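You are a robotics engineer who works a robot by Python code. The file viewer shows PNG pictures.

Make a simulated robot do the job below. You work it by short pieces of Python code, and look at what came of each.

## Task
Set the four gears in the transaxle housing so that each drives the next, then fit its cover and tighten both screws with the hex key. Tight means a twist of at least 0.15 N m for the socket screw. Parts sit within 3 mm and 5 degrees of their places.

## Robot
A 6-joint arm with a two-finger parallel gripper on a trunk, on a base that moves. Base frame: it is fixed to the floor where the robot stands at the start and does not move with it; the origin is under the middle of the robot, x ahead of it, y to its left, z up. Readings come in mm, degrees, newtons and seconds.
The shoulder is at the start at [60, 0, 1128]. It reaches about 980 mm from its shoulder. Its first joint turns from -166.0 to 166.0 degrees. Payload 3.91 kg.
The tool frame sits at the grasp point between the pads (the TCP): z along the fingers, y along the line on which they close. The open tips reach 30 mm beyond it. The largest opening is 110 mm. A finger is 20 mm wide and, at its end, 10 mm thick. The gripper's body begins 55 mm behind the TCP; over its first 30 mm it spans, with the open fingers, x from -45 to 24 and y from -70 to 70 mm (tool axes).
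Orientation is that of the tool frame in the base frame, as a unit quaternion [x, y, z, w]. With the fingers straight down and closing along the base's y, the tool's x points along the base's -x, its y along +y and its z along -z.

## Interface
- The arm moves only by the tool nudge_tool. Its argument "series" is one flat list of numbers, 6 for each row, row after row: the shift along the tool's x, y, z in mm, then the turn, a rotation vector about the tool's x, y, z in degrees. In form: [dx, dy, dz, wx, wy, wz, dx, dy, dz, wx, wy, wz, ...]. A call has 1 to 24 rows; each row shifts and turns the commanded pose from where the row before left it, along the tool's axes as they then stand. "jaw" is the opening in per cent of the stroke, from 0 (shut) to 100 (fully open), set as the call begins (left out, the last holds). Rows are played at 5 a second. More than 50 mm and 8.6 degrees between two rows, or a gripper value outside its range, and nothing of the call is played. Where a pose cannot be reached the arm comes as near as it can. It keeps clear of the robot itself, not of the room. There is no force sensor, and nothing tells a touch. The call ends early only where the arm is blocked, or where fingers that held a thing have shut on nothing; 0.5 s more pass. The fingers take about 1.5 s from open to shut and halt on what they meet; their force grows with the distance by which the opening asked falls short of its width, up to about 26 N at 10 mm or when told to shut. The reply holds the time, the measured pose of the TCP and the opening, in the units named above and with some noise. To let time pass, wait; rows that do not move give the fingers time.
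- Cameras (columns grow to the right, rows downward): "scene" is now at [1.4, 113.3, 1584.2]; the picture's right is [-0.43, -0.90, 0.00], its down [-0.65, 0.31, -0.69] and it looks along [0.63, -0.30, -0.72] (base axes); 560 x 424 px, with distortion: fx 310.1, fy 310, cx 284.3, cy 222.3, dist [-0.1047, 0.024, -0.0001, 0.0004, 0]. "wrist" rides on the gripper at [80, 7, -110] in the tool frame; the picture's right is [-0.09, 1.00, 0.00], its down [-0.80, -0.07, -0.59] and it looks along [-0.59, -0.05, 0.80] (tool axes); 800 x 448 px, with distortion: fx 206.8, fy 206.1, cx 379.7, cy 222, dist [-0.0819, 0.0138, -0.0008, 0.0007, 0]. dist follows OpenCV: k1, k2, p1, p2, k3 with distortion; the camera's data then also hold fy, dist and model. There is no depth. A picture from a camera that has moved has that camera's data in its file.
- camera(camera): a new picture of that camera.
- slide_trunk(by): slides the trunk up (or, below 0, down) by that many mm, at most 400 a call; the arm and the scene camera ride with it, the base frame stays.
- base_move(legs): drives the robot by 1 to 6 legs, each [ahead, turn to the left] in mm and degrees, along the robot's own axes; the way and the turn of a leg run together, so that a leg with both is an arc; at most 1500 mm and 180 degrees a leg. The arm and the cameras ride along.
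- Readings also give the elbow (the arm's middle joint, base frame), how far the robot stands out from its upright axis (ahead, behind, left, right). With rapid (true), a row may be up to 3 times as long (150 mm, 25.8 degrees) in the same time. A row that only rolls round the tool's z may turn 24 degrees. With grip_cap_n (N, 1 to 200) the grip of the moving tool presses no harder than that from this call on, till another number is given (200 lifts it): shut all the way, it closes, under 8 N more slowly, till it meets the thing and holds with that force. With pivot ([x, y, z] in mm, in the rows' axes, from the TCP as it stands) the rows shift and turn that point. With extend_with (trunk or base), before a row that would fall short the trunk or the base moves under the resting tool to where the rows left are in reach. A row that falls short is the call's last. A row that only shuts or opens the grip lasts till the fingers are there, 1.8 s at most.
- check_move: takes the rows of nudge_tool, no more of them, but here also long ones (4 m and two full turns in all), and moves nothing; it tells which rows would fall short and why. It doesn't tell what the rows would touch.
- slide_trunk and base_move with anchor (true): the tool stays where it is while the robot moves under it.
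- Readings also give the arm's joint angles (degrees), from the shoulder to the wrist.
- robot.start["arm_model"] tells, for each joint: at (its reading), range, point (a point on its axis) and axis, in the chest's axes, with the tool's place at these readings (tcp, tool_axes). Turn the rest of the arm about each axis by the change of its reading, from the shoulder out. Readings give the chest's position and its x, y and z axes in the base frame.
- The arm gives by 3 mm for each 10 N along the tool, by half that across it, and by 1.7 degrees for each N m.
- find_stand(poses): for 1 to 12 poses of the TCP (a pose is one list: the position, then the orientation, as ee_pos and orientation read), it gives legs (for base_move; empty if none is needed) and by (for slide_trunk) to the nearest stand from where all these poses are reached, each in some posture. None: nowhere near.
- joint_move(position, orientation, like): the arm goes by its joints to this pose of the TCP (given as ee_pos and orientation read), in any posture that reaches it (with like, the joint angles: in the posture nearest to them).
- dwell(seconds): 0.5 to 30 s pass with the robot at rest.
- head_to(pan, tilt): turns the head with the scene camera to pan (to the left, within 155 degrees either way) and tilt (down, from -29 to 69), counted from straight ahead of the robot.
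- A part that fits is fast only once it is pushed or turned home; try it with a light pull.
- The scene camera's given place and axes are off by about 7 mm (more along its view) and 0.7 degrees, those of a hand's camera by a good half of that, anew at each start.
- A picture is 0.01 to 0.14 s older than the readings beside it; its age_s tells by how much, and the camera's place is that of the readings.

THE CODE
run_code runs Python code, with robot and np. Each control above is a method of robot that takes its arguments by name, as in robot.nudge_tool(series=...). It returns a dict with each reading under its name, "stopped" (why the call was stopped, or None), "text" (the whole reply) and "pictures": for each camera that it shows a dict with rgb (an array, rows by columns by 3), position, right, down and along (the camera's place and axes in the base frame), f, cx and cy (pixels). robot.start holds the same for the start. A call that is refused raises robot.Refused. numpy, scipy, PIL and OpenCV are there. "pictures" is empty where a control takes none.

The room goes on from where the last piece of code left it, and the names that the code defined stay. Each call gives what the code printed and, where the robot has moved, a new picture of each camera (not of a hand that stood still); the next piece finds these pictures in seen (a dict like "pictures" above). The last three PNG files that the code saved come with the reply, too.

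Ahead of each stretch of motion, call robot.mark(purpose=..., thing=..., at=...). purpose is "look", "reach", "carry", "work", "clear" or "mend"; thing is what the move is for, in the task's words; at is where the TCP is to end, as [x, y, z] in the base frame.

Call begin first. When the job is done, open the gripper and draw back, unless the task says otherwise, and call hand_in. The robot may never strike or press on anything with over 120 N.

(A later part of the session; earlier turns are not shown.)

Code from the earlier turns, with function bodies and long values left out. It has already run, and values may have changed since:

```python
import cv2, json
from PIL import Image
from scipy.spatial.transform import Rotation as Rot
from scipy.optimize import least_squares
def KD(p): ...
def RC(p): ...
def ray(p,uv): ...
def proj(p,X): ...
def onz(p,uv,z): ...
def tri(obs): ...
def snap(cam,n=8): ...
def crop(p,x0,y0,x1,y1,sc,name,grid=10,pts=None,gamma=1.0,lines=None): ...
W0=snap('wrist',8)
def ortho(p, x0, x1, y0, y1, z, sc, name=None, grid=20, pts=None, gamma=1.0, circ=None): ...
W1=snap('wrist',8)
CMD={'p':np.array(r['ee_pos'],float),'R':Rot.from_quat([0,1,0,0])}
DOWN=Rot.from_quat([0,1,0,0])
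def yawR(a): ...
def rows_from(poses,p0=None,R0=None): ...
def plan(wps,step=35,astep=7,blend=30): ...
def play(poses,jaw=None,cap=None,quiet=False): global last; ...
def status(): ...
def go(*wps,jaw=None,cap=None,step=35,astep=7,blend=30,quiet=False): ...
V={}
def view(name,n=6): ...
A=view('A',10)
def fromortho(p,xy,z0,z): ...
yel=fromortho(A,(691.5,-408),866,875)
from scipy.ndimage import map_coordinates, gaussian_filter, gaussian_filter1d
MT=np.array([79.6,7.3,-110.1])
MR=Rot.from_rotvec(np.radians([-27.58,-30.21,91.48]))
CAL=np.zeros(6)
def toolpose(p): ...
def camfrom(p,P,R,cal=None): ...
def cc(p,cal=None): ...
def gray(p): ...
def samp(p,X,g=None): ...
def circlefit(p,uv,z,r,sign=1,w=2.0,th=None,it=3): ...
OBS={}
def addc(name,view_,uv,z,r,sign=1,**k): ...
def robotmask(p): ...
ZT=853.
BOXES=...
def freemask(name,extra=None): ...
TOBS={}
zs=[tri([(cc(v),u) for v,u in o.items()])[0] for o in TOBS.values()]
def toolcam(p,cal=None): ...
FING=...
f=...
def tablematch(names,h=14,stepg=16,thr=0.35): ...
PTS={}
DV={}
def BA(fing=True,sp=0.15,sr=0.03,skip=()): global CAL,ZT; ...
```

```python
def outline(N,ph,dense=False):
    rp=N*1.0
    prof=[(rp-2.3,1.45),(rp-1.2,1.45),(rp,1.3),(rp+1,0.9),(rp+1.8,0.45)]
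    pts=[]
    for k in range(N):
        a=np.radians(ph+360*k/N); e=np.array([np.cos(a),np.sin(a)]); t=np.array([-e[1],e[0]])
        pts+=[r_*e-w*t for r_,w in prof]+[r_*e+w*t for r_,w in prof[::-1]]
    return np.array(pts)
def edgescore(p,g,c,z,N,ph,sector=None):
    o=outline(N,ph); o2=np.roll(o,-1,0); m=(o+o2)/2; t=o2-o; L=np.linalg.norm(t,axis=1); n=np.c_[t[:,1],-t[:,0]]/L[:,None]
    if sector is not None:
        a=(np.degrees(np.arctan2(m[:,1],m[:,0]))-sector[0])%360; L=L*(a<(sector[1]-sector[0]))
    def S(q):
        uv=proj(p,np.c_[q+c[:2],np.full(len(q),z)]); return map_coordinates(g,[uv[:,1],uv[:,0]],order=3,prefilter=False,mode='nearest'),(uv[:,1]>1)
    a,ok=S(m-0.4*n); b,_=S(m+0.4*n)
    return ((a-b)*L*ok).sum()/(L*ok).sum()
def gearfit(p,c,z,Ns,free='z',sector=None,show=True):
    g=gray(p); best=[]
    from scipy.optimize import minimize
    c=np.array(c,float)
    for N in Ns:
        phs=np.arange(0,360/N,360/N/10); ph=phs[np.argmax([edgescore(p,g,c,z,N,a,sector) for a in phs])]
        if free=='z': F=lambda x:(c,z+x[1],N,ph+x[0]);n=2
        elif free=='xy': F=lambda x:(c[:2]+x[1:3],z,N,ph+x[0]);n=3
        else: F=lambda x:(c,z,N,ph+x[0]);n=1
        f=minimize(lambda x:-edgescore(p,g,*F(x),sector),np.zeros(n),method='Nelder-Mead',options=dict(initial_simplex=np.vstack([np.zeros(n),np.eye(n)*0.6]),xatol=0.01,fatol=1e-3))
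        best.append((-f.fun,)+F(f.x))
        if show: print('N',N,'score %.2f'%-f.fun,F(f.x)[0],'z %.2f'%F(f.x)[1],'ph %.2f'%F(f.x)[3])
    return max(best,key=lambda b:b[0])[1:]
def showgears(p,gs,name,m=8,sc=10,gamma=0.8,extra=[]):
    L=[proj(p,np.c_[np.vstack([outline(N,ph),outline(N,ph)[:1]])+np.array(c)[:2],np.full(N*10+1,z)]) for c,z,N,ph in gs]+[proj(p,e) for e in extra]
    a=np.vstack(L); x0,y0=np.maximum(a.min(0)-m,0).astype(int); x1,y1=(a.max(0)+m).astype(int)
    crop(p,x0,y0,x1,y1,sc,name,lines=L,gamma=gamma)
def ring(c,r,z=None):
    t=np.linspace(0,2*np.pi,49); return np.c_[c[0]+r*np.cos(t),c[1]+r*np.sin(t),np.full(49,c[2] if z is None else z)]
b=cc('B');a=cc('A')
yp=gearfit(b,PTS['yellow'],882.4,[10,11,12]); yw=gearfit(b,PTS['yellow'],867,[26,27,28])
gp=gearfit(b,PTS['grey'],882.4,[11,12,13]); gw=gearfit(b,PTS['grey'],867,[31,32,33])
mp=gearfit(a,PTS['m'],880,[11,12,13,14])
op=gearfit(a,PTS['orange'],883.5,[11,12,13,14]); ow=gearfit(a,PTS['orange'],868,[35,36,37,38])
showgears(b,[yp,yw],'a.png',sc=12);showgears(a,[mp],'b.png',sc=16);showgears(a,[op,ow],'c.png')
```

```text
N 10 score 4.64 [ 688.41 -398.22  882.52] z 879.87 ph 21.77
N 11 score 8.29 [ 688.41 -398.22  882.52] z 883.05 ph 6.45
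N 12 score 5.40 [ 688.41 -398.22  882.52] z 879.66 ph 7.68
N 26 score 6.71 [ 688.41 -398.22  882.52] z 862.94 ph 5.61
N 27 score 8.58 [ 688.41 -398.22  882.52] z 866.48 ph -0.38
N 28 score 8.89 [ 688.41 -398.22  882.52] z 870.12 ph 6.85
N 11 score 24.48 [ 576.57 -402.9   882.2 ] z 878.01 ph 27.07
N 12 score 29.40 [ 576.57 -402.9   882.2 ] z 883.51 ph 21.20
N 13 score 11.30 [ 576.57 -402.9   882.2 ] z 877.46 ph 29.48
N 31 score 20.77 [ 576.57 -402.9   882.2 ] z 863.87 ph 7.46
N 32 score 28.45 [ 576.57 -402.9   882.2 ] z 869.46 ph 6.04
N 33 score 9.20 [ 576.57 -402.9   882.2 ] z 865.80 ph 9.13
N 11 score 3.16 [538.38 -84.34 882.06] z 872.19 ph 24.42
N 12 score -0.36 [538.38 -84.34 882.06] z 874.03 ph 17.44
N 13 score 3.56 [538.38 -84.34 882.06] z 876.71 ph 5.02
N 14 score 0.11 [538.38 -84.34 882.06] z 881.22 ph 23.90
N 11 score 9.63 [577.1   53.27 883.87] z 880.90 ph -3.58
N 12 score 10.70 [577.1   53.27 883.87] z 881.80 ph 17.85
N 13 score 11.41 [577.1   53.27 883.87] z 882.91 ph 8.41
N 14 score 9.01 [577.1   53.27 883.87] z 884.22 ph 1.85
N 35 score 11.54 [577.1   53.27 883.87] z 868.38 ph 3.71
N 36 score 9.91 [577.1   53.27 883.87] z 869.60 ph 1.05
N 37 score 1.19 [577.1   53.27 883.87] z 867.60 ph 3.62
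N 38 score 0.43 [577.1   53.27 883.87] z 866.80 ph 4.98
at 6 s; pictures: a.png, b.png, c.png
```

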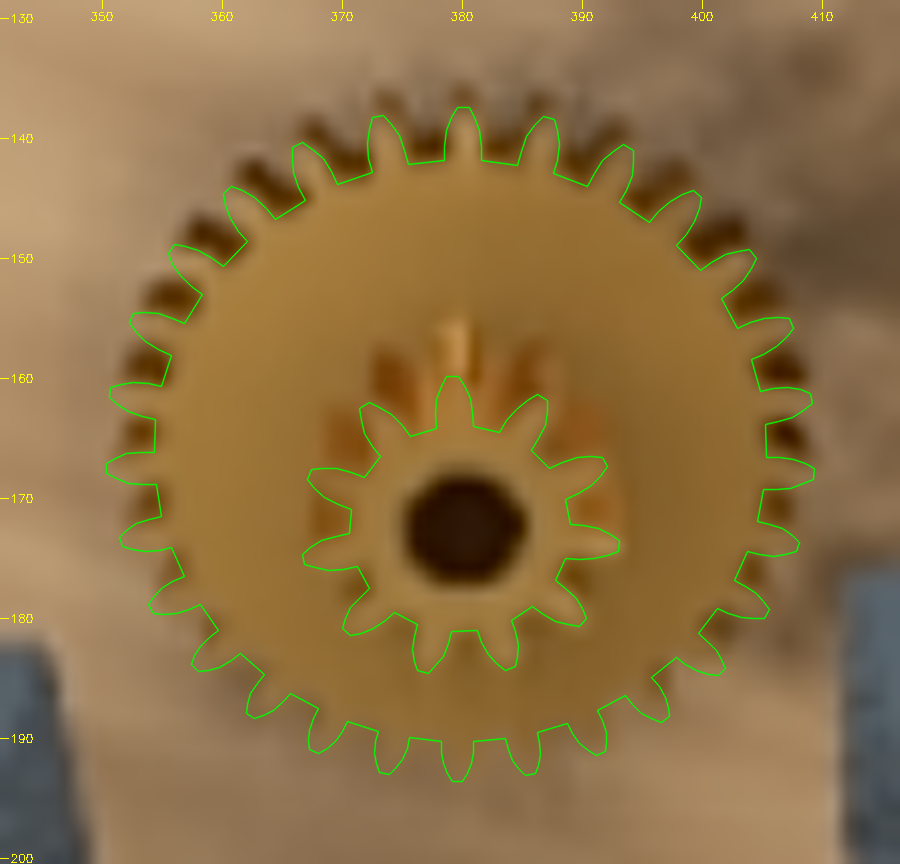

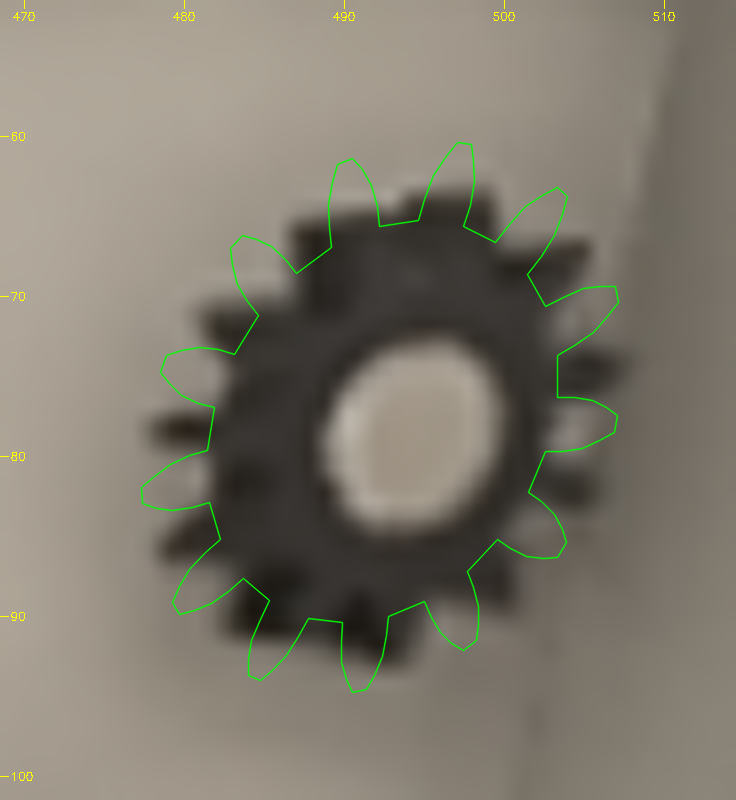

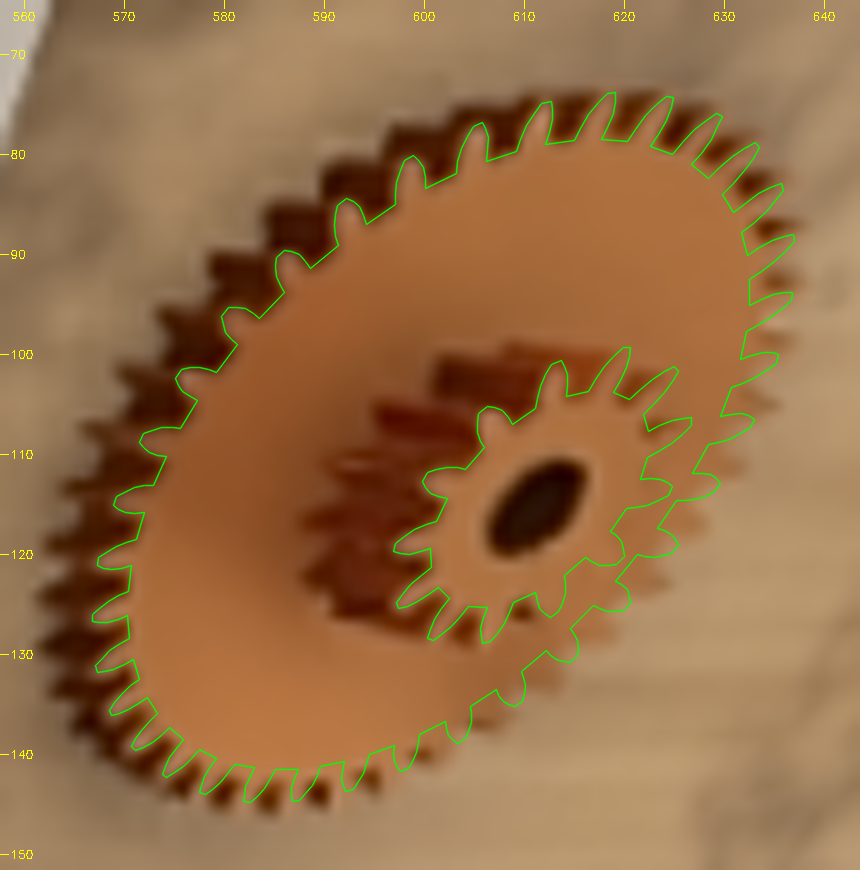

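```python
def status():
    P,R=toolpose(last['pictures']['wrist']) if 'wrist' in last['pictures'] else (np.array(last['ee_pos']),Rot.from_quat(last['orientation']))
    print('t',last['clock'],'tcp',P,'err',P-CMD['p'],'ee-err',np.array(last['ee_pos'])-CMD['p'],'rot',np.degrees((R*CMD['R'].inv()).as_rotvec()),'open',last['opening'],'q',last['joint angles'])
y_=PTS['yellow']
robot.mark(purpose='reach',thing='yellow gear',at=[y_[0],y_[1],902])
go(([y_[0],y_[1],902],yawR(31.3)),step=22)
C=view('C');crop(C,310,140,450,240,9,'a.png')
addc('yellow','C',proj(cc('C'),y_)[0],882.5,5.2); print(toolpose(C)[0])
```

```text
t 7.5 tcp [ 688.4 -399.1  900.8] err [-0.01 -0.88 -1.2 ] ee-err [-0.01 -0.88 -1.2 ] rot [ 0.19  0.17 -0.23] open 49.5 q [40.2, 51.1, 0.0, 85.3, 0.0, 43.7, -71.3]
yellow C [379.11 194.93] [ 686.73 -397.84  882.5 ] 5.04 0.12
[ 688.2  -396.82  901.51]
at 7 s; pictures: scene, wrist, a.png
```

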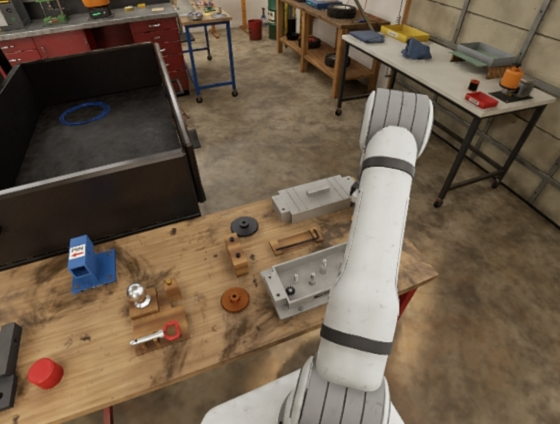

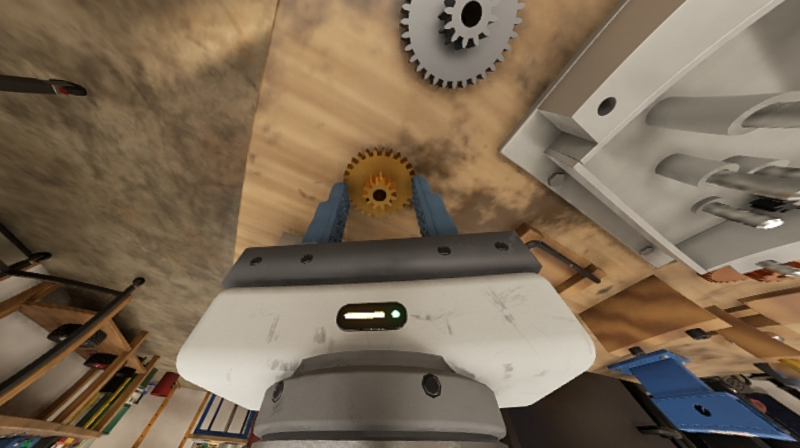

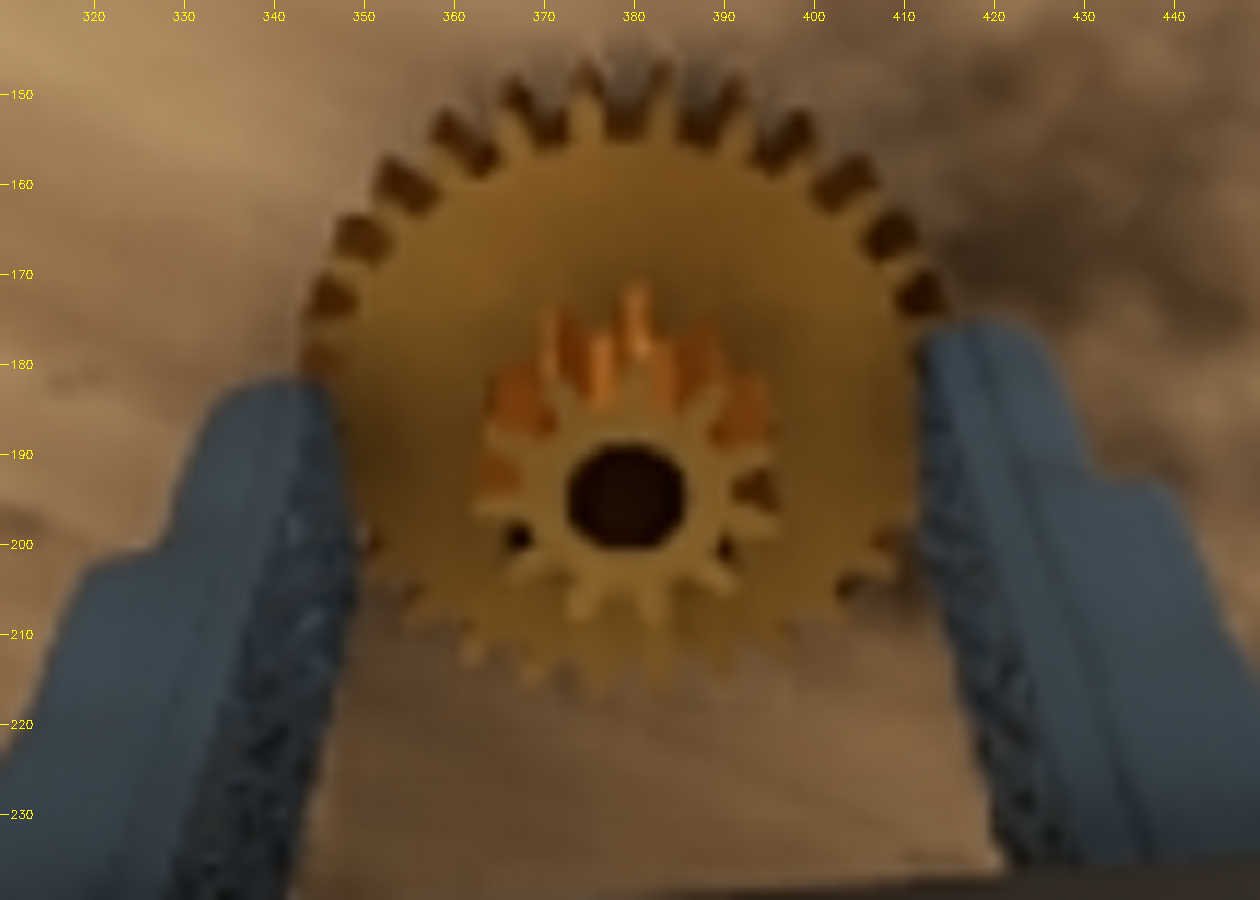

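```python
print(last['text'],last['pictures'].keys())
P_,R_=toolpose(C);print(P_,np.degrees((R_*CMD['R'].inv()).as_rotvec()),C['pos_sd'],C['position'],seen['wrist']['position'])
addc('h2','C',proj(cc('C'),PTS['h2'])[0],898.6,4.6)
tablematch(['W0','W1','A','B','C'])
BA(True,sp=0.8,sr=0.15)
for n in 'ABC':
    P_,R_=toolpose(V[n]);print(n,'cam-cmd',P_-V[n]['cmd'][0],np.degrees((R_*V[n]['cmd'][1].inv()).as_rotvec()),'ee-cmd',V[n]['ee']-V[n]['cmd'][0],np.degrees((Rot.from_quat(V[n]['q'])*V[n]['cmd'][1].inv()).as_rotvec()))
```

```text
clock: 7.5
ee_pos: [688.4, -399.1, 900.8]
orientation: [-0.268, 0.964, 0.002, -0.001]
opening: 49.5
joint angles: [40.2, 51.1, 0.0, 85.3, 0.0, 43.7, -71.3]
elbow: [472.1, -216.1, 1351.3]
joints allow a turn about the tool's z of: [240.0, -100.0]
trunk travel left (down, up): [-553.0, 57.0]
robot x, y, heading: [154.4, 0.5, -0.0]
stands out: [592.0, 260.0, 263.0, 459.0]
chest position: [157.9, -0.9, 1127.3]
chest axes: [[1.0, -0.0002, -0.0002], [0.0002, 1.0, 0.0001], [0.0002, -0.0001, 1.0]]
head pan, tilt: [-25.2, 46.0] dict_keys([])
[ 688.2  -396.82  901.51] [ 0.23  0.1  -0.14] [0. 0. 0.] [ 616.5 -432.2 1011.6] [ 616.5 -432.2 1011.6]
h2 C [606.22 106.19] [ 573.87 -316.38  898.6 ] 4.6 0.05
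32 {'W0': 13, 'W1': 28, 'A': 14, 'B': 5, 'C': 4}
cal [ -4.16  -0.26  -4.83   0.14   0.07  -0.15 857.95   9.41   0.16] sd [0.44 0.36 0.87 0.11 0.13 0.12 1.18 0.18 0.7 ] cost 15.346072365013022
A 20 rms 0.04 [-0.63  0.83  0.16  0.01  0.09  0.08]
B 10 rms 0.05 [-0.53 -0.46 -0.99 -0.08 -0.05  0.04]
C 6 rms 0.03 [ 0.52 -0.97  0.46 -0.07  0.04 -0.07]
W0 13 rms 0.06 [ 0.69  0.38 -0.04  0.05 -0.09 -0.  ]
W1 33 rms 0.04 [-0.04  0.17  0.27  0.02 -0.01  0.05]
orange [576.84  55.37 881.54]
grey [ 576.23 -402.99  881.47]
yellow [ 688.17 -398.34  881.27]
h1 [527.11 -44.01 897.71]
h2 [ 574.35 -315.81  897.53]
m [537.9  -83.16 880.12]
A cam-cmd [-0.35 -0.97  0.02] [-0.1   0.07 -0.21] ee-cmd [-0.3 -0.4 -0.4] [-0.23  0.    0.  ]
B cam-cmd [ 0.06  0.66 -0.35] [0.   0.04 0.03] ee-cmd [ 0.33  0.28 -0.3 ] [-0.02  0.11 -0.04]
C cam-cmd [-0.22  1.39 -0.49] [ 0.23  0.1  -0.14] ee-cmd [-0.01 -0.88 -1.2 ] [ 0.19  0.17 -0.23]
at 7 s; pictures: none, as the robot has not moved
```

```python
def grip(jaw,cap=None,n=1):
    return play([(CMD['p'],CMD['R'])]*n,jaw=jaw,cap=cap)
def status():
    e=np.array(last['ee_pos']); dR=np.degrees((Rot.from_quat(last['orientation'])*CMD['R'].inv()).as_rotvec())
    print('t',last['clock'],'cmd',CMD['p'],'err',e-CMD['p'],'rot',dR,'open',last['opening'],'q',last['joint angles'])
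def campose(p):
    R=Rot.from_matrix(RC(p))*MR.inv(); return np.array(p['position'])-R.apply(MT),R
def toolpose(p):
    P,R=campose(p)
    if 'ee' not in p: return P,R
    w=0 if p.get('contact') else 1
    return (P+p['ee']+w*p['cmd'][0])/(2+w),Rot.concatenate([R,Rot.from_quat(p['q']),p['cmd'][1]]).mean([1,1,w])
def tpose(n):
    P,R=toolpose(V[n]); e=DV.get(n,np.zeros(6)); return P+e[:3],Rot.from_rotvec(np.radians(e[3:]))*R
def cc(n,cal=None): return camfrom(V[n],*tpose(n),cal)
OBS['p1']={'A':(468,112.7),'B':(710.5,167.3),'W1':(524,205)}
OBS['p2']={'A':(434,89.5),'B':(753,128),'W1':(513,200)}
OBS['p3']={'A':(384.4,119.7),'B':(699,136.8)}
OBS['p4']={'A':(316.7,106.9),'B':(713.5,78.5)}
BA(True,sp=0.5,sr=0.1,skip=('p1','p2','p3','p4'))
for k in ('p1','p2','p3','p4'): PTS[k],e=tri([(cc(v),u) for v,u in OBS[k].items()]);print(k,PTS[k],e)
L=[PTS[k][:2] for k in ('m','p1','p2','p3','p4')];print(np.linalg.norm(np.diff(L,axis=0),axis=1))
inv=lambda p:dict(p,rgb=255-p['rgb'])
mp=gearfit(inv(cc('A')),PTS['m'],877,[11,12,13]);showgears(cc('A'),[mp],'b.png',sc=16)
grip(0)
D=view('D');crop(D,310,140,450,240,9,'a.png')
```

```text
cal [ -4.15  -0.2   -4.84   0.14   0.07  -0.11 857.38   9.41   0.16] sd [0.39 0.3  0.86 0.09 0.1  0.09 1.02 0.18 0.7 ] cost 18.375652994390734
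A 20 rms 0.04 [-0.64  0.27  0.1   0.01  0.07 -0.04]
B 10 rms 0.05 [-0.33 -0.47 -1.13 -0.09 -0.05  0.09]
C 6 rms 0.03 [ 0.63 -0.13  0.43 -0.02  0.03 -0.06]
W0 13 rms 0.06 [ 0.41  0.3   0.02  0.05 -0.08  0.  ]
W1 33 rms 0.05 [-0.08  0.02  0.24  0.01 -0.    0.05]
orange [577.22  55.4  881.17]
grey [ 576.41 -403.29  881.07]
yellow [ 688.54 -398.69  880.97]
h1 [527.41 -44.03 897.34]
h2 [ 574.57 -315.98  897.17]
m [538.2  -83.2  879.79]
p1 [ 564.28 -112.03  896.82] [array([-0.3, -0.9]), array([-1.5,  0. ]), array([0.4, 0.4])]
p2 [ 541.8  -148.71  908.92] [array([-0.6, -0.7]), array([-2.1,  0.7]), array([0.4, 0.1])]
p3 [ 560.96 -192.86  920.55] [array([-0.3, -0.8]), array([-0.9,  1.1])]
p4 [ 544.58 -245.76  932.02] [array([-0.2, -0.3]), array([-0.6,  0.6])]
[38.88 43.02 48.13 55.39]
N 11 score 9.71 [538.2  -83.2  879.79] z 878.95 ph 6.56
N 12 score 6.85 [538.2  -83.2  879.79] z 877.69 ph 14.87
N 13 score 15.53 [538.2  -83.2  879.79] z 875.35 ph 18.49
t 8.4 cmd [ 688.41 -398.22  902.  ] err [ 0.19 -0.98 -0.8 ] rot [ 0.19  0.17 -0.23] open 24.7 q [40.2, 51.1, 0.0, 85.3, 0.0, 43.8, -71.3]
at 8 s; pictures: scene, wrist, b.png, a.png
```

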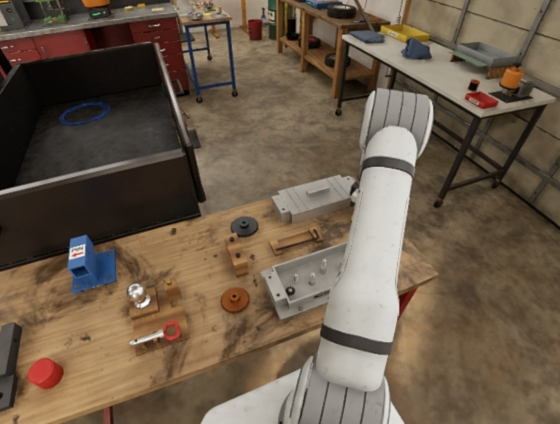

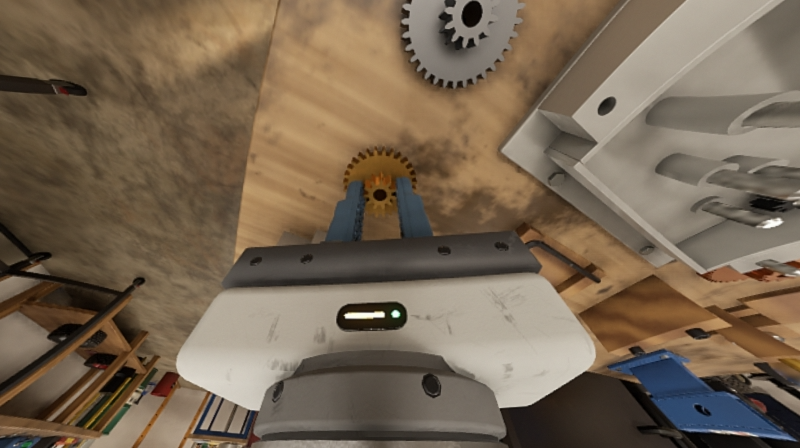

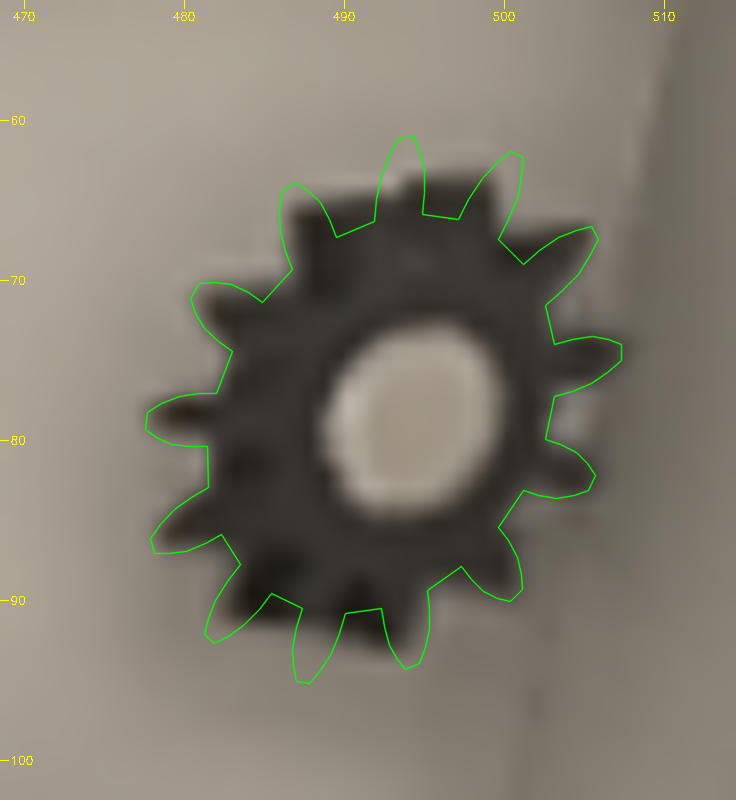

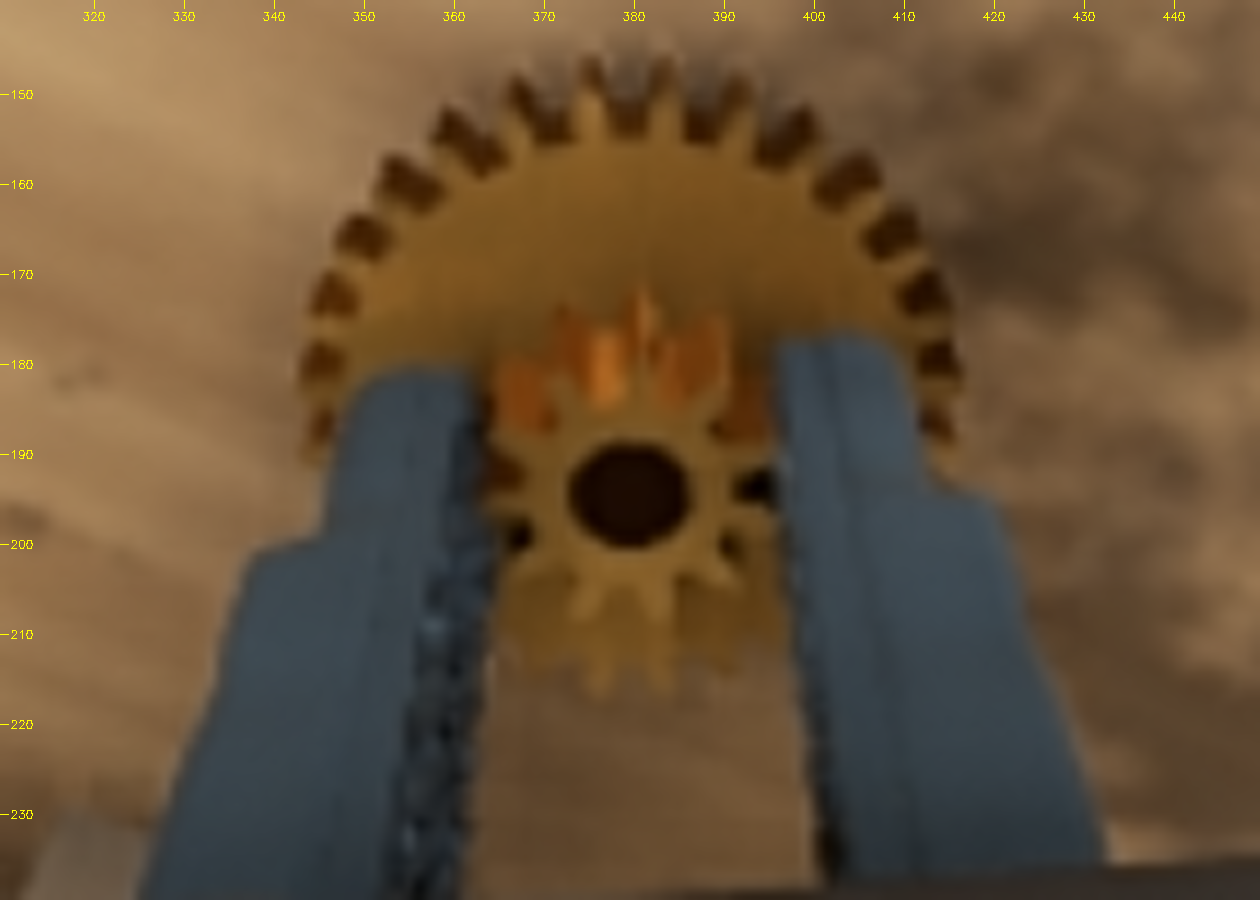

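```python
p1=PTS['p1']
robot.mark(purpose='carry',thing='yellow gear',at=[p1[0],p1[1],912])
go(([688,-396,955],),([598,-150,968],),step=45)
E=view('E');crop(E,200,0,600,240,4,'a.png',grid=20)
```

```text
t 10.7 cmd [ 598. -150.  968.] err [-0.5  1.4  3. ] rot [ 0.19  0.17 -0.23] open 24.7 q [21.4, 23.5, 0.0, 127.2, 0.1, 29.5, -52.6]
at 11 s; pictures: scene, wrist, a.png
```

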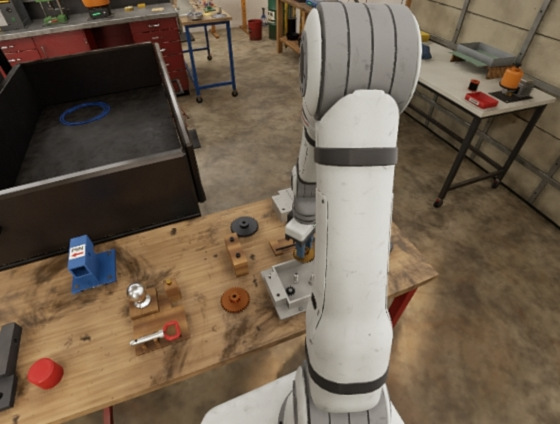

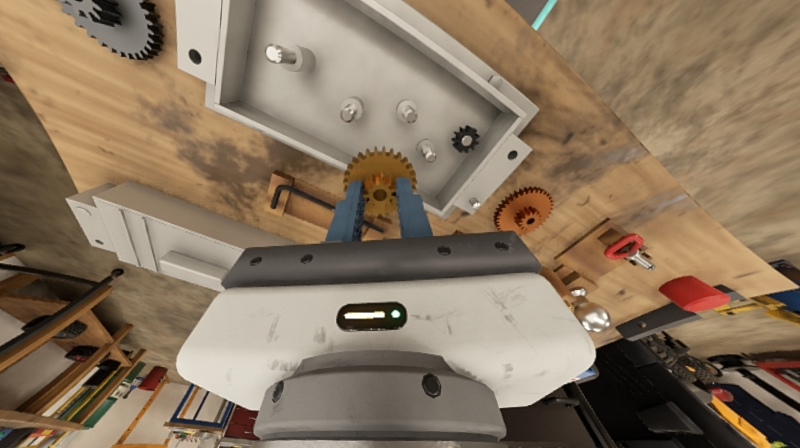

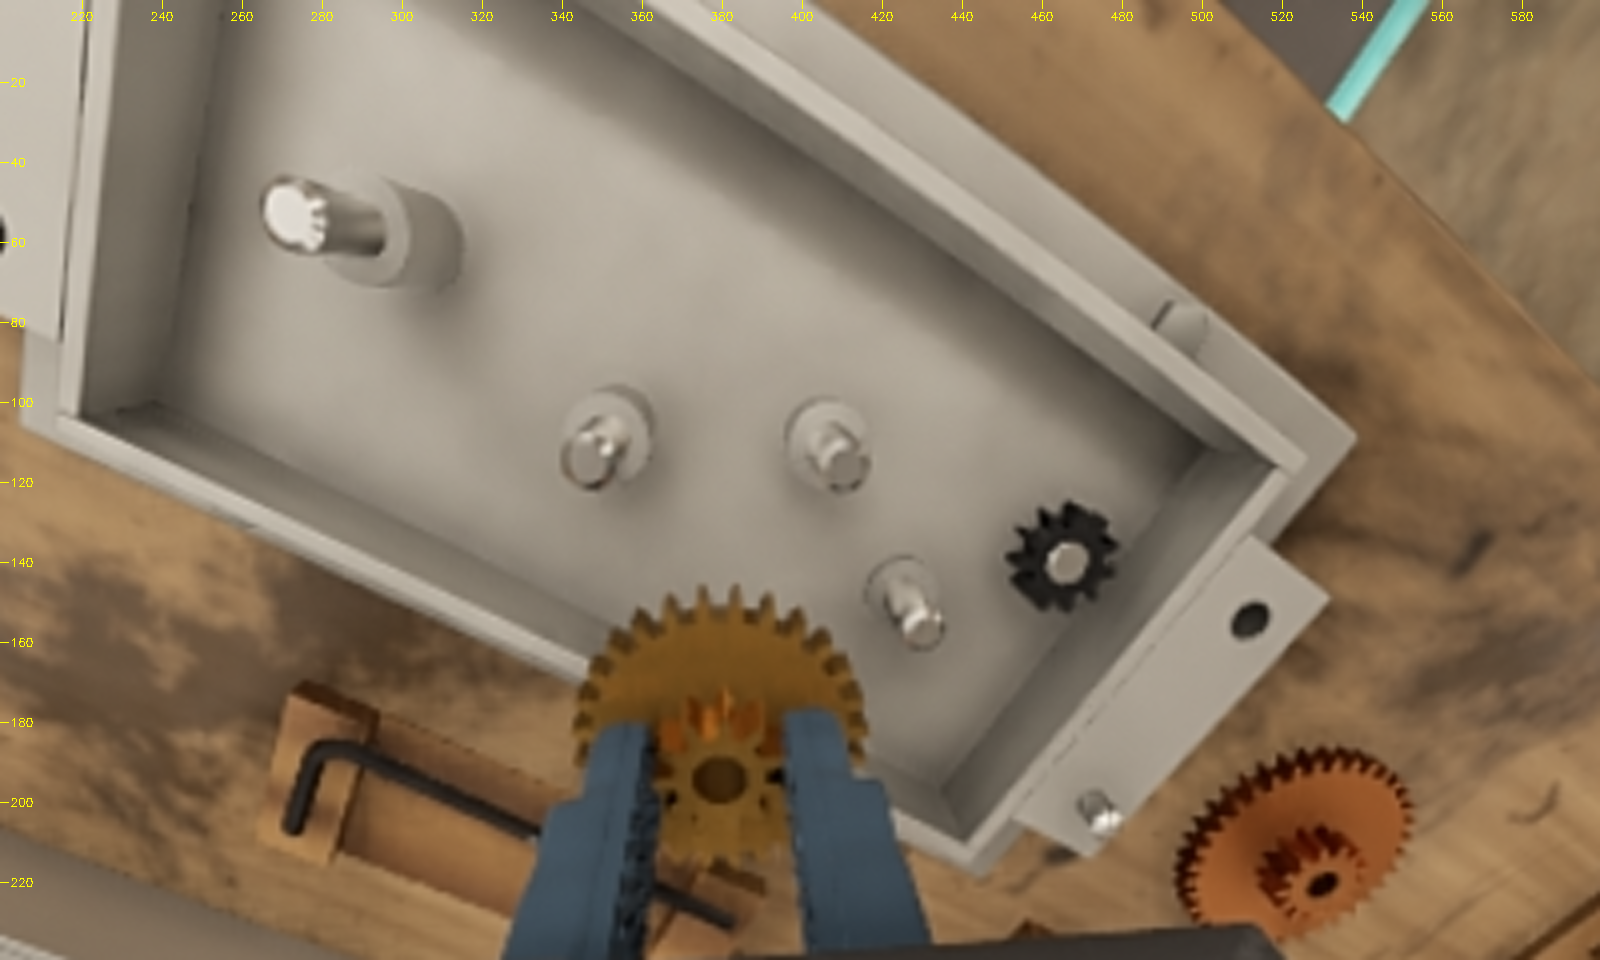

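```python
def heldmask(n,r=42,c=(380,182)):
    m=np.zeros((448,800),np.uint8);cv2.circle(m,c,r,1,-1);V[n]['mask']=m
def cmp(n):
    P_,R_=campose(V[n]);c=V[n]['cmd'];P2,R2=tpose(n)
    print(n,'cam',P_-c[0],np.degrees((R_*c[1].inv()).as_rotvec()),'ee',V[n]['ee']-c[0],'vis',P2-c[0],np.degrees((R2*c[1].inv()).as_rotvec()))
LM={'orange':(5.1,1),'grey':(5.1,1),'yellow':(5.1,1),'h1':(4.6,1),'h2':(4.6,1),'m':(5,-1)}
def marks(n,ks):
    for k in ks: addc(k,n,proj(cc(n),PTS[k])[0],PTS[k][2],*LM[k],w=2.5)
heldmask('E');E['contact']=True
marks('E',['orange','h1','h2','m'])
tablematch(['W0','W1','A','B','C','E'])
SK=('p1','p2','p3','p4')
BA(True,sp=0.7,sr=0.1,skip=SK)
for n in 'ABCDE':cmp(n)
def postlines(p,c,zt,zs,zf=864.5,rb=9):
    L=[ring(c,5,zt-1.2),ring(c,5,zs),ring(c,rb,zs),ring(c,rb,zf)]
    return [proj(p,l) for l in L]
def showposts(n,name,ks=SK,sc=6):
    p=cc(n);L=sum([postlines(p,PTS[k],PTS[k][2],PTS[k][2]-28) for k in ks],[]);a=np.vstack(L)
    x0,y0=np.maximum(a.min(0)-6,0).astype(int); x1,y1=(a.max(0)+6).astype(int); crop(p,x0,y0,min(x1,800),y1,sc,name,lines=L)
showposts('E','a.png',sc=8);showposts('A','b.png',sc=8);showposts('B','c.png',sc=8)
```

```text
orange E [530.18 220.72] [577.71  55.57 881.17] 4.87 0.11
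h1 E [512.07 154.79] [527.62 -43.81 897.34] 4.42 0.1
h2 E [194.63  56.37] [ 574.85 -316.09  897.17] 4.64 0.05
m E [466.38 140.34] [538.48 -83.08 879.79] 5.06 0.15
39 {'W0': 13, 'W1': 31, 'A': 16, 'B': 6, 'C': 4, 'E': 10}
cal [ -4.15  -0.05  -4.78   0.19   0.06  -0.1  857.55   9.41   0.16] sd [0.38 0.27 0.86 0.07 0.09 0.1  1.03 0.18 0.7 ] cost 23.75806673572324
A 22 rms 0.05 [-0.6   0.21  0.12  0.02  0.08 -0.04]
B 11 rms 0.05 [-0.28 -0.64 -0.96 -0.07 -0.05  0.09]
C 6 rms 0.02 [ 0.72 -0.27  0.58 -0.01  0.02 -0.05]
E 14 rms 0.08 [-0.22 -0.01 -0.36 -0.02 -0.02 -0.  ]
W0 13 rms 0.09 [ 0.54  0.4   0.13  0.06 -0.06  0.02]
W1 36 rms 0.08 [-0.1   0.26  0.38  0.   -0.    0.02]
orange [577.4   54.98 881.14]
grey [ 576.49 -403.42  881.13]
yellow [ 688.62 -398.82  881.11]
h1 [527.51 -44.3  897.44]
h2 [ 574.64 -316.05  897.13]
m [538.33 -83.33 879.73]
A cam [-0.35 -0.97  0.02] [-0.1   0.07 -0.21] ee [-0.3 -0.4 -0.4] vis [-0.82 -0.25 -0.01] [-0.09  0.1  -0.11]
B cam [ 0.06  0.66 -0.35] [0.   0.04 0.03] ee [ 0.33  0.28 -0.3 ] vis [-0.15 -0.33 -1.17] [-0.08 -0.    0.09]
C cam [-0.22  1.39 -0.49] [ 0.23  0.1  -0.14] ee [-0.01 -0.88 -1.2 ] vis [ 0.64 -0.1   0.02] [ 0.13  0.11 -0.18]
D cam [ 0.06  1.29 -0.11] [ 0.23  0.12 -0.15] ee [ 0.19 -0.98 -0.8 ] vis [ 0.08  0.1  -0.3 ] [ 0.14  0.1  -0.12]
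E cam [-1.65  0.93  1.54] [ 0.17  0.29 -0.18] ee [-0.5  1.4  3. ] vis [-1.3   1.16  1.91] [ 0.16  0.22 -0.2 ]
at 11 s; pictures: a.png, b.png, c.png
```

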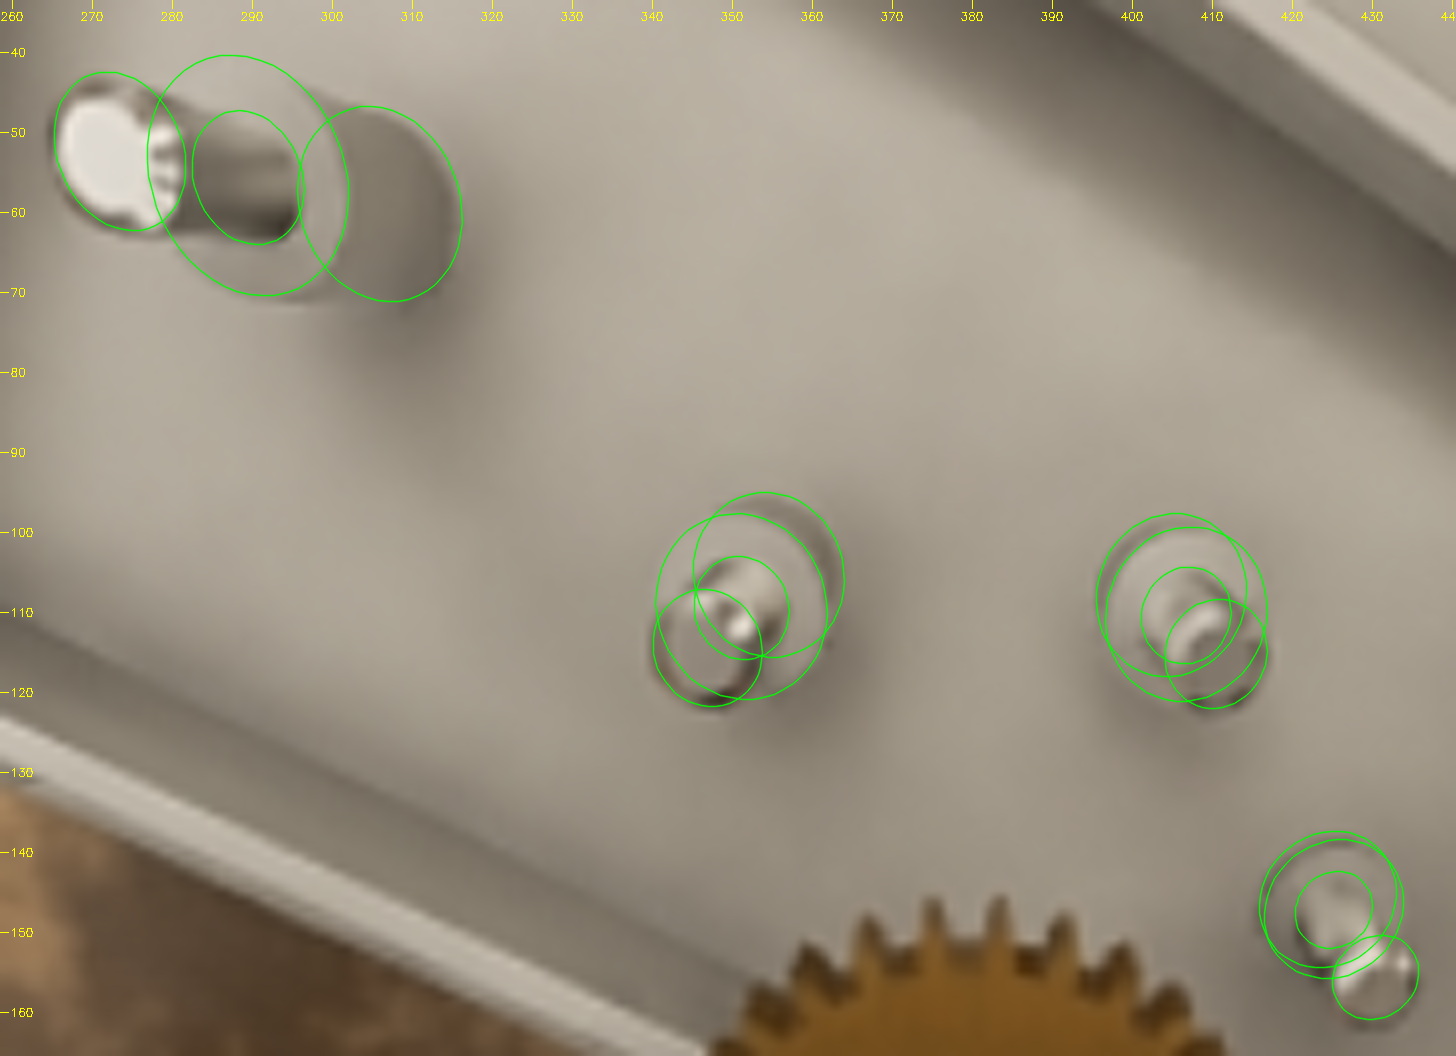

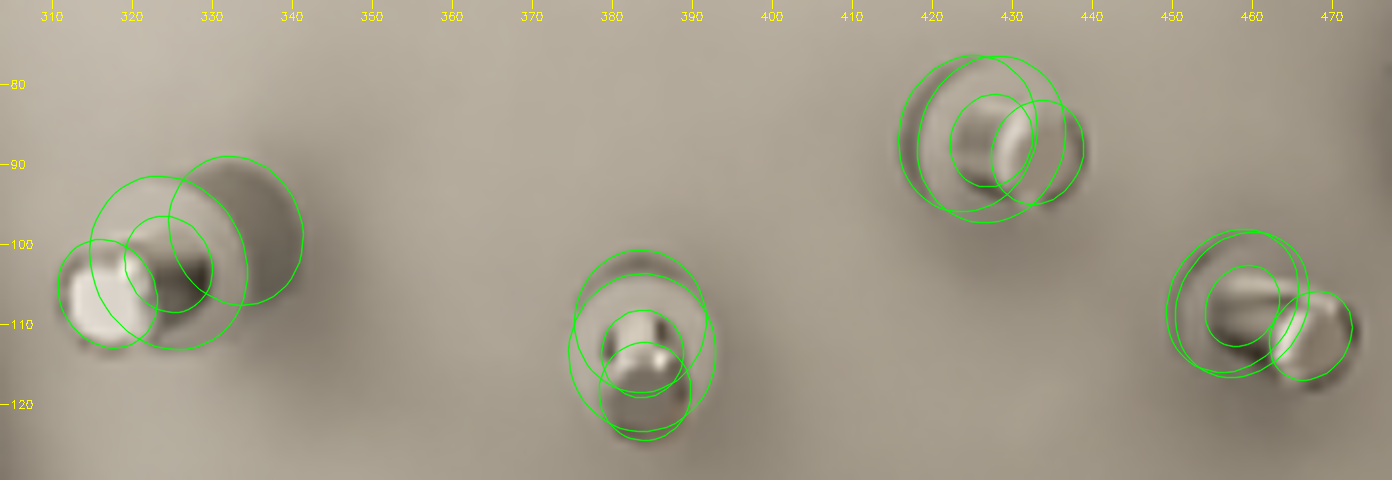

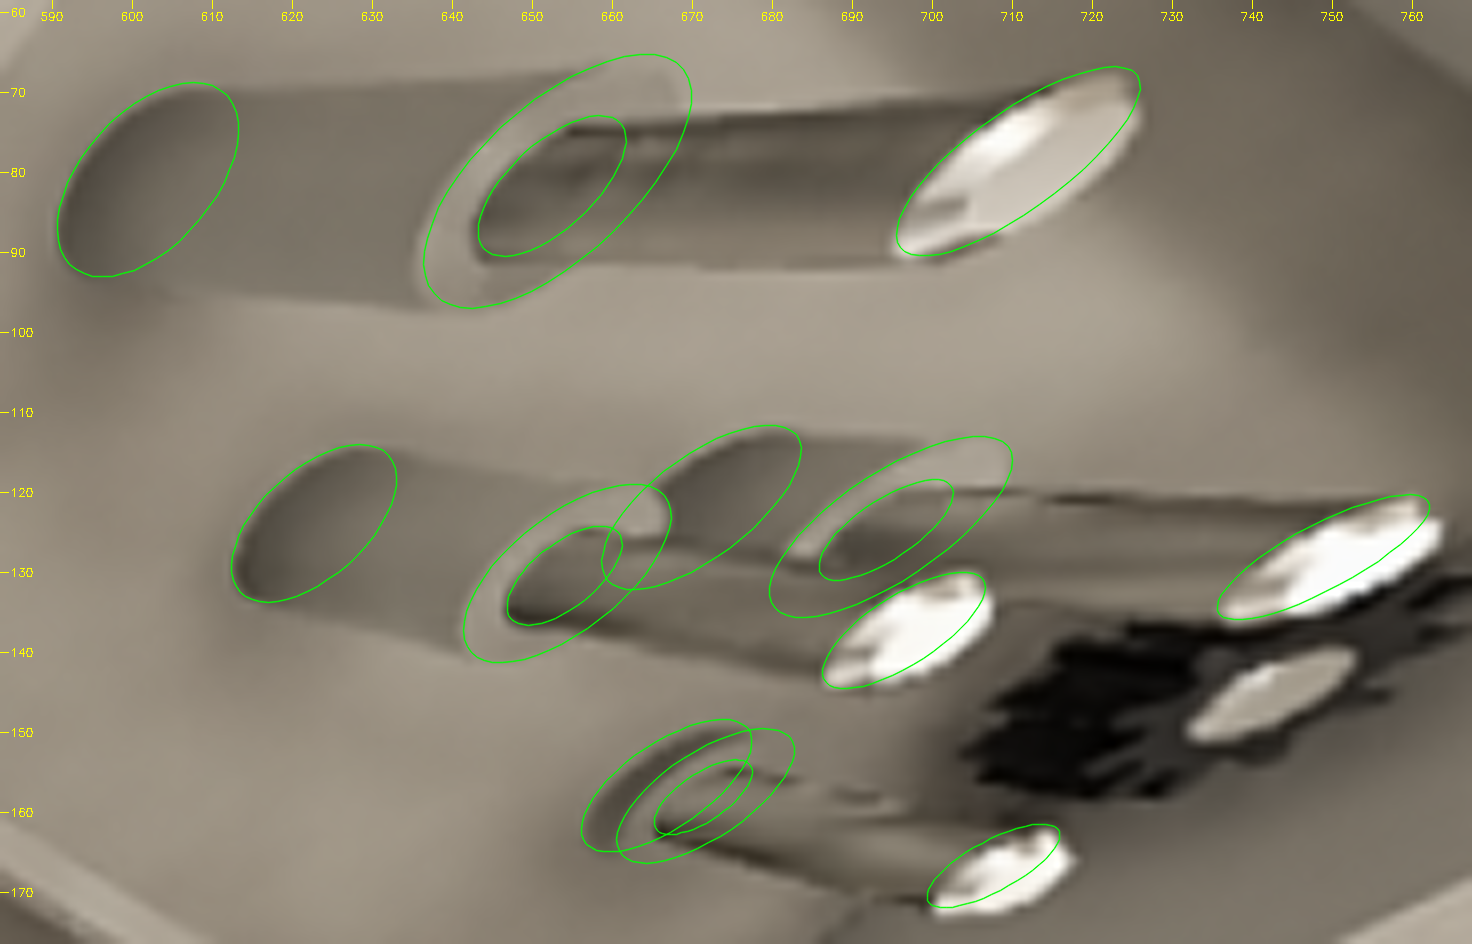

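```python
def edgeoff(p,g,uv,n,w=1.6,sign=0):
    ts=np.arange(-w,w+.01,0.1); q=uv[:,None,:]+n[:,None,:]*ts[None,:,None]
    I=map_coordinates(g,[q[...,1],q[...,0]],order=3,mode='nearest'); G=np.gradient(I,axis=1); G=G*sign if sign else abs(G)
    k=G.argmax(1); return ts[k],G.max(1)*10*((k>0)&(k<len(ts)-1))
def cylpts(p,c,r,z0,z1,parts):
    a=np.arctan2(c[1]-p['position'][1],c[0]-p['position'][0]); out=[];tan=[]
    E_=lambda t,z:np.c_[c[0]+r*np.cos(t),c[1]+r*np.sin(t),z+0*t]
    T_=lambda t:np.c_[-np.sin(t),np.cos(t),0*t]
    if 't' in parts: t=a+np.linspace(-1.5,1.5,13); out.append(E_(t,z1));tan.append(T_(t))
    if 'b' in parts: t=a+np.pi+np.linspace(-1.5,1.5,13); out.append(E_(t,z0));tan.append(T_(t))
    if 's' in parts:
        b=np.pi/2+np.arcsin(min(1,r/np.linalg.norm(c[:2]-p['position'][:2])))
        for sg in (1,-1): z=np.linspace(z0,z1,9)[1:-1]; out.append(E_(np.full(7,a+sg*b),z));tan.append(np.tile([0,0,1.],(7,1)))
    return np.vstack(out),np.vstack(tan)
def fitedges(model,x0,views,w=1.6,it=2,mins=3,prior=None):
    x=np.array(x0,float); cams={n:(cc(n) if isinstance(n,str) else n) for n in views} if not isinstance(views,dict) else views
    for _ in range(it):
        dat=[]
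        for n,p in cams.items():
            X,T=model(p,x)[:2]; uv=proj(p,X); t=proj(p,X+0.1*T)-uv; nn=np.c_[t[:,1],-t[:,0]]; nn/=np.linalg.norm(nn,axis=1)[:,None]
            o,s_=edgeoff(p,gray(p),uv,nn,w); ok=(s_>mins)&(uv[:,1]>2)&(uv[:,0]<797); dat.append((p,uv+nn*o[:,None],nn,ok))
        def F(x): return np.concatenate([(((proj(p,model(p,x)[0])-e)*nn).sum(1))[ok] for p,e,nn,ok in dat]+([] if prior is None else [(x-np.array(x0))/np.array(prior)*0.2]))
        f=least_squares(F,x,loss='soft_l1',f_scale=0.2); x=f.x
    return x,np.median(abs(f.fun)),len(f.fun)
for i,k in enumerate(SK):
    def model(p,x):
        a=cylpts(p,x,x[3],x[2]-27,x[2],'ts'); b=cylpts(p,x,x[4],864.5,x[2]-27,'b')
        return np.vstack([a[0],b[0]]),np.vstack([a[1],b[1]])
    x,e,n_=fitedges(model,np.r_[PTS[k]+[0.4,0,-1],5,9],['A','B','E']); print(k,x,e,n_); PTS[k]=np.r_[x[:2],897+12*i]
L=[PTS[k][:2] for k in ('m',)+SK];print(np.linalg.norm(np.diff(L,axis=0),axis=1))
def silphase(n,c,N,z0,z1):
    p=cc(n); u=proj(p,[c])[0]; x0,y0=(u-25).astype(int); g=gray(p)[y0:y0+50,x0:x0+50]; sc=[]
    yy,xx=np.mgrid[y0:y0+50,x0:x0+50]; rr=np.linalg.norm(onz(p,np.c_[xx.ravel(),yy.ravel()],(z0+z1)/2)[:,:2]-c[:2],axis=1).reshape(50,50); ok=(rr>8.5)&(rr<N+5)
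    phs=np.arange(0,360/N,0.5)
    for ph in phs:
        m=np.zeros((400,400),np.uint8)
        for z in np.linspace(z0,z1,14): cv2.fillPoly(m,[np.round((proj(p,np.c_[outline(N,ph)+c[:2],np.full(N*10,z)])-[x0,y0]+.5)*8-.5).astype(np.int32)],255)
        m=gaussian_filter(cv2.resize(m,(50,50),interpolation=cv2.INTER_AREA).astype(float),0.6); sc.append(-np.corrcoef(m[ok],g[ok])[0,1])
    return phs[np.argmax(sc)],max(sc),min(sc)
print(silphase('A',PTS['m'],11,868.5,879),silphase('E',PTS['m'],11,868.5,879))
# held things: a frame with the tool straight down at the origin, yaw 0
def hc(n): return camfrom(V[n],np.zeros(3),DOWN)
for n in 'CDE':
    u,c,rr,e=circlefit(hc(n),(379.3,194.7),-20.9,5.1); print(n,u,c,rr,e); gearfit(hc(n),c,-34.9,[28],'xy',sector=(110,250))
```

```text
p1 [ 565.28 -110.93  896.89    4.54    8.71] 0.5148766170198853 100
p2 [ 542.03 -147.96  907.66    4.77    8.8 ] 0.35504155318035435 96
p3 [ 561.29 -192.71  920.66    4.58    8.58] 0.3028259077074712 100
p4 [ 545.04 -245.38  930.89    4.75    8.76] 0.3797707572146989 106
[38.57 43.73 48.71 55.12]
(np.float64(6.0), np.float64(0.8900525688450742), np.float64(0.5962840469129796)) (np.float64(7.0), np.float64(0.877985810122599), np.float64(0.6214140781164081))
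C [379.12 194.93] [ -0.64  -0.25 -20.9 ] 5.101166341608056 0.12472878582459268
N 28 score 16.48 [-0.32 -0.23] z -34.90 ph 2.00
D [379.47 194.64] [ -0.87   0.03 -20.9 ] 5.07673362522394 0.0976242333779842
N 28 score 17.03 [-0.51 -0.04] z -34.90 ph 1.87
E [379.45 194.66] [ -0.85   0.01 -20.9 ] 5.107855158859576 0.05143844526343022
N 28 score 5.71 [-0.34 -0.05] z -34.90 ph 1.78
at 11 s; pictures: none, as the robot has not moved
```

```python
def fitedges(model,x0,views,w=1.6,it=2,mins=3,prior=None,sign=0):
    x=np.array(x0,float); cams={n:cc(n) for n in views} if not isinstance(views,dict) else views
    for _ in range(it):
        dat=[]
        for n,p in cams.items():
            M=model(p,x); X,T=M[:2]; uv=proj(p,X); t=proj(p,X+0.1*T)-uv; nn=np.c_[t[:,1],-t[:,0]]; nn/=np.linalg.norm(nn,axis=1)[:,None]
            if len(M)>2: nn*=np.sign(((proj(p,X+0.1*M[2])-uv)*nn).sum(1))[:,None]
            o,s_=edgeoff(p,gray(p),uv,nn,w,sign); ok=(s_>mins)&(uv[:,1]>2)&(uv[:,0]<797)&(uv[:,0]>2)&(uv[:,1]<445)
            if p.get('hide') is not None: ok&=p['hide'][np.clip(uv[:,1],0,447).astype(int),np.clip(uv[:,0],0,799).astype(int)]==0
            dat.append((p,uv+nn*o[:,None],nn,ok))
        def F(x): return np.concatenate([(((proj(p,model(p,x)[0])-e)*nn).sum(1))[ok] for p,e,nn,ok in dat]+([] if prior is None else [(x-np.array(x0))/np.array(prior)*0.2]))
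        f=least_squares(F,x,loss='cauchy',f_scale=0.25); x=f.x
    return x,np.median(abs(f.fun)),len(f.fun)
ini={'p1':[564.7,-112],'p2':[542.2,-148.7],'p3':[561.4,-192.9],'p4':[545,-245.8]}
for i,k in enumerate(SK):
    def model(p,x):
        a=cylpts(p,x,x[3],x[2]-27,x[2],'ts' if p['position'][1]>-300 else 's'); b=cylpts(p,x,x[4],x[5],x[2]-27,'b')
        X=np.vstack([a[0],b[0]]); return X,np.vstack([a[1],b[1]]),(X-x[:3])*[1,1,0]
    x,e,n_=fitedges(model,np.r_[ini[k],896+12*i,5,9,864.5],['A','B','E'],w=1.2,sign=1); print(k,x,e,n_); PTS[k]=np.r_[x[:2],897+12*i]
L=[PTS[k][:2] for k in ('m',)+SK];print(np.linalg.norm(np.diff(L,axis=0),axis=1))
```

```text
p1 [ 564.91 -112.27  898.49    5.23    9.02  865.75] 0.1916977100781948 90
p2 [ 542.37 -148.21  906.54    5.26    9.38  865.46] 0.1272770581954556 85
p3 [ 560.94 -192.99  921.51    4.94    8.57  864.79] 0.16915894769140388 98
p4 [ 545.32 -245.83  931.76    5.04    9.09  865.45] 0.1833693653965079 97
[39.29 42.42 48.47 55.1 ]
at 11 s; pictures: none, as the robot has not moved
```

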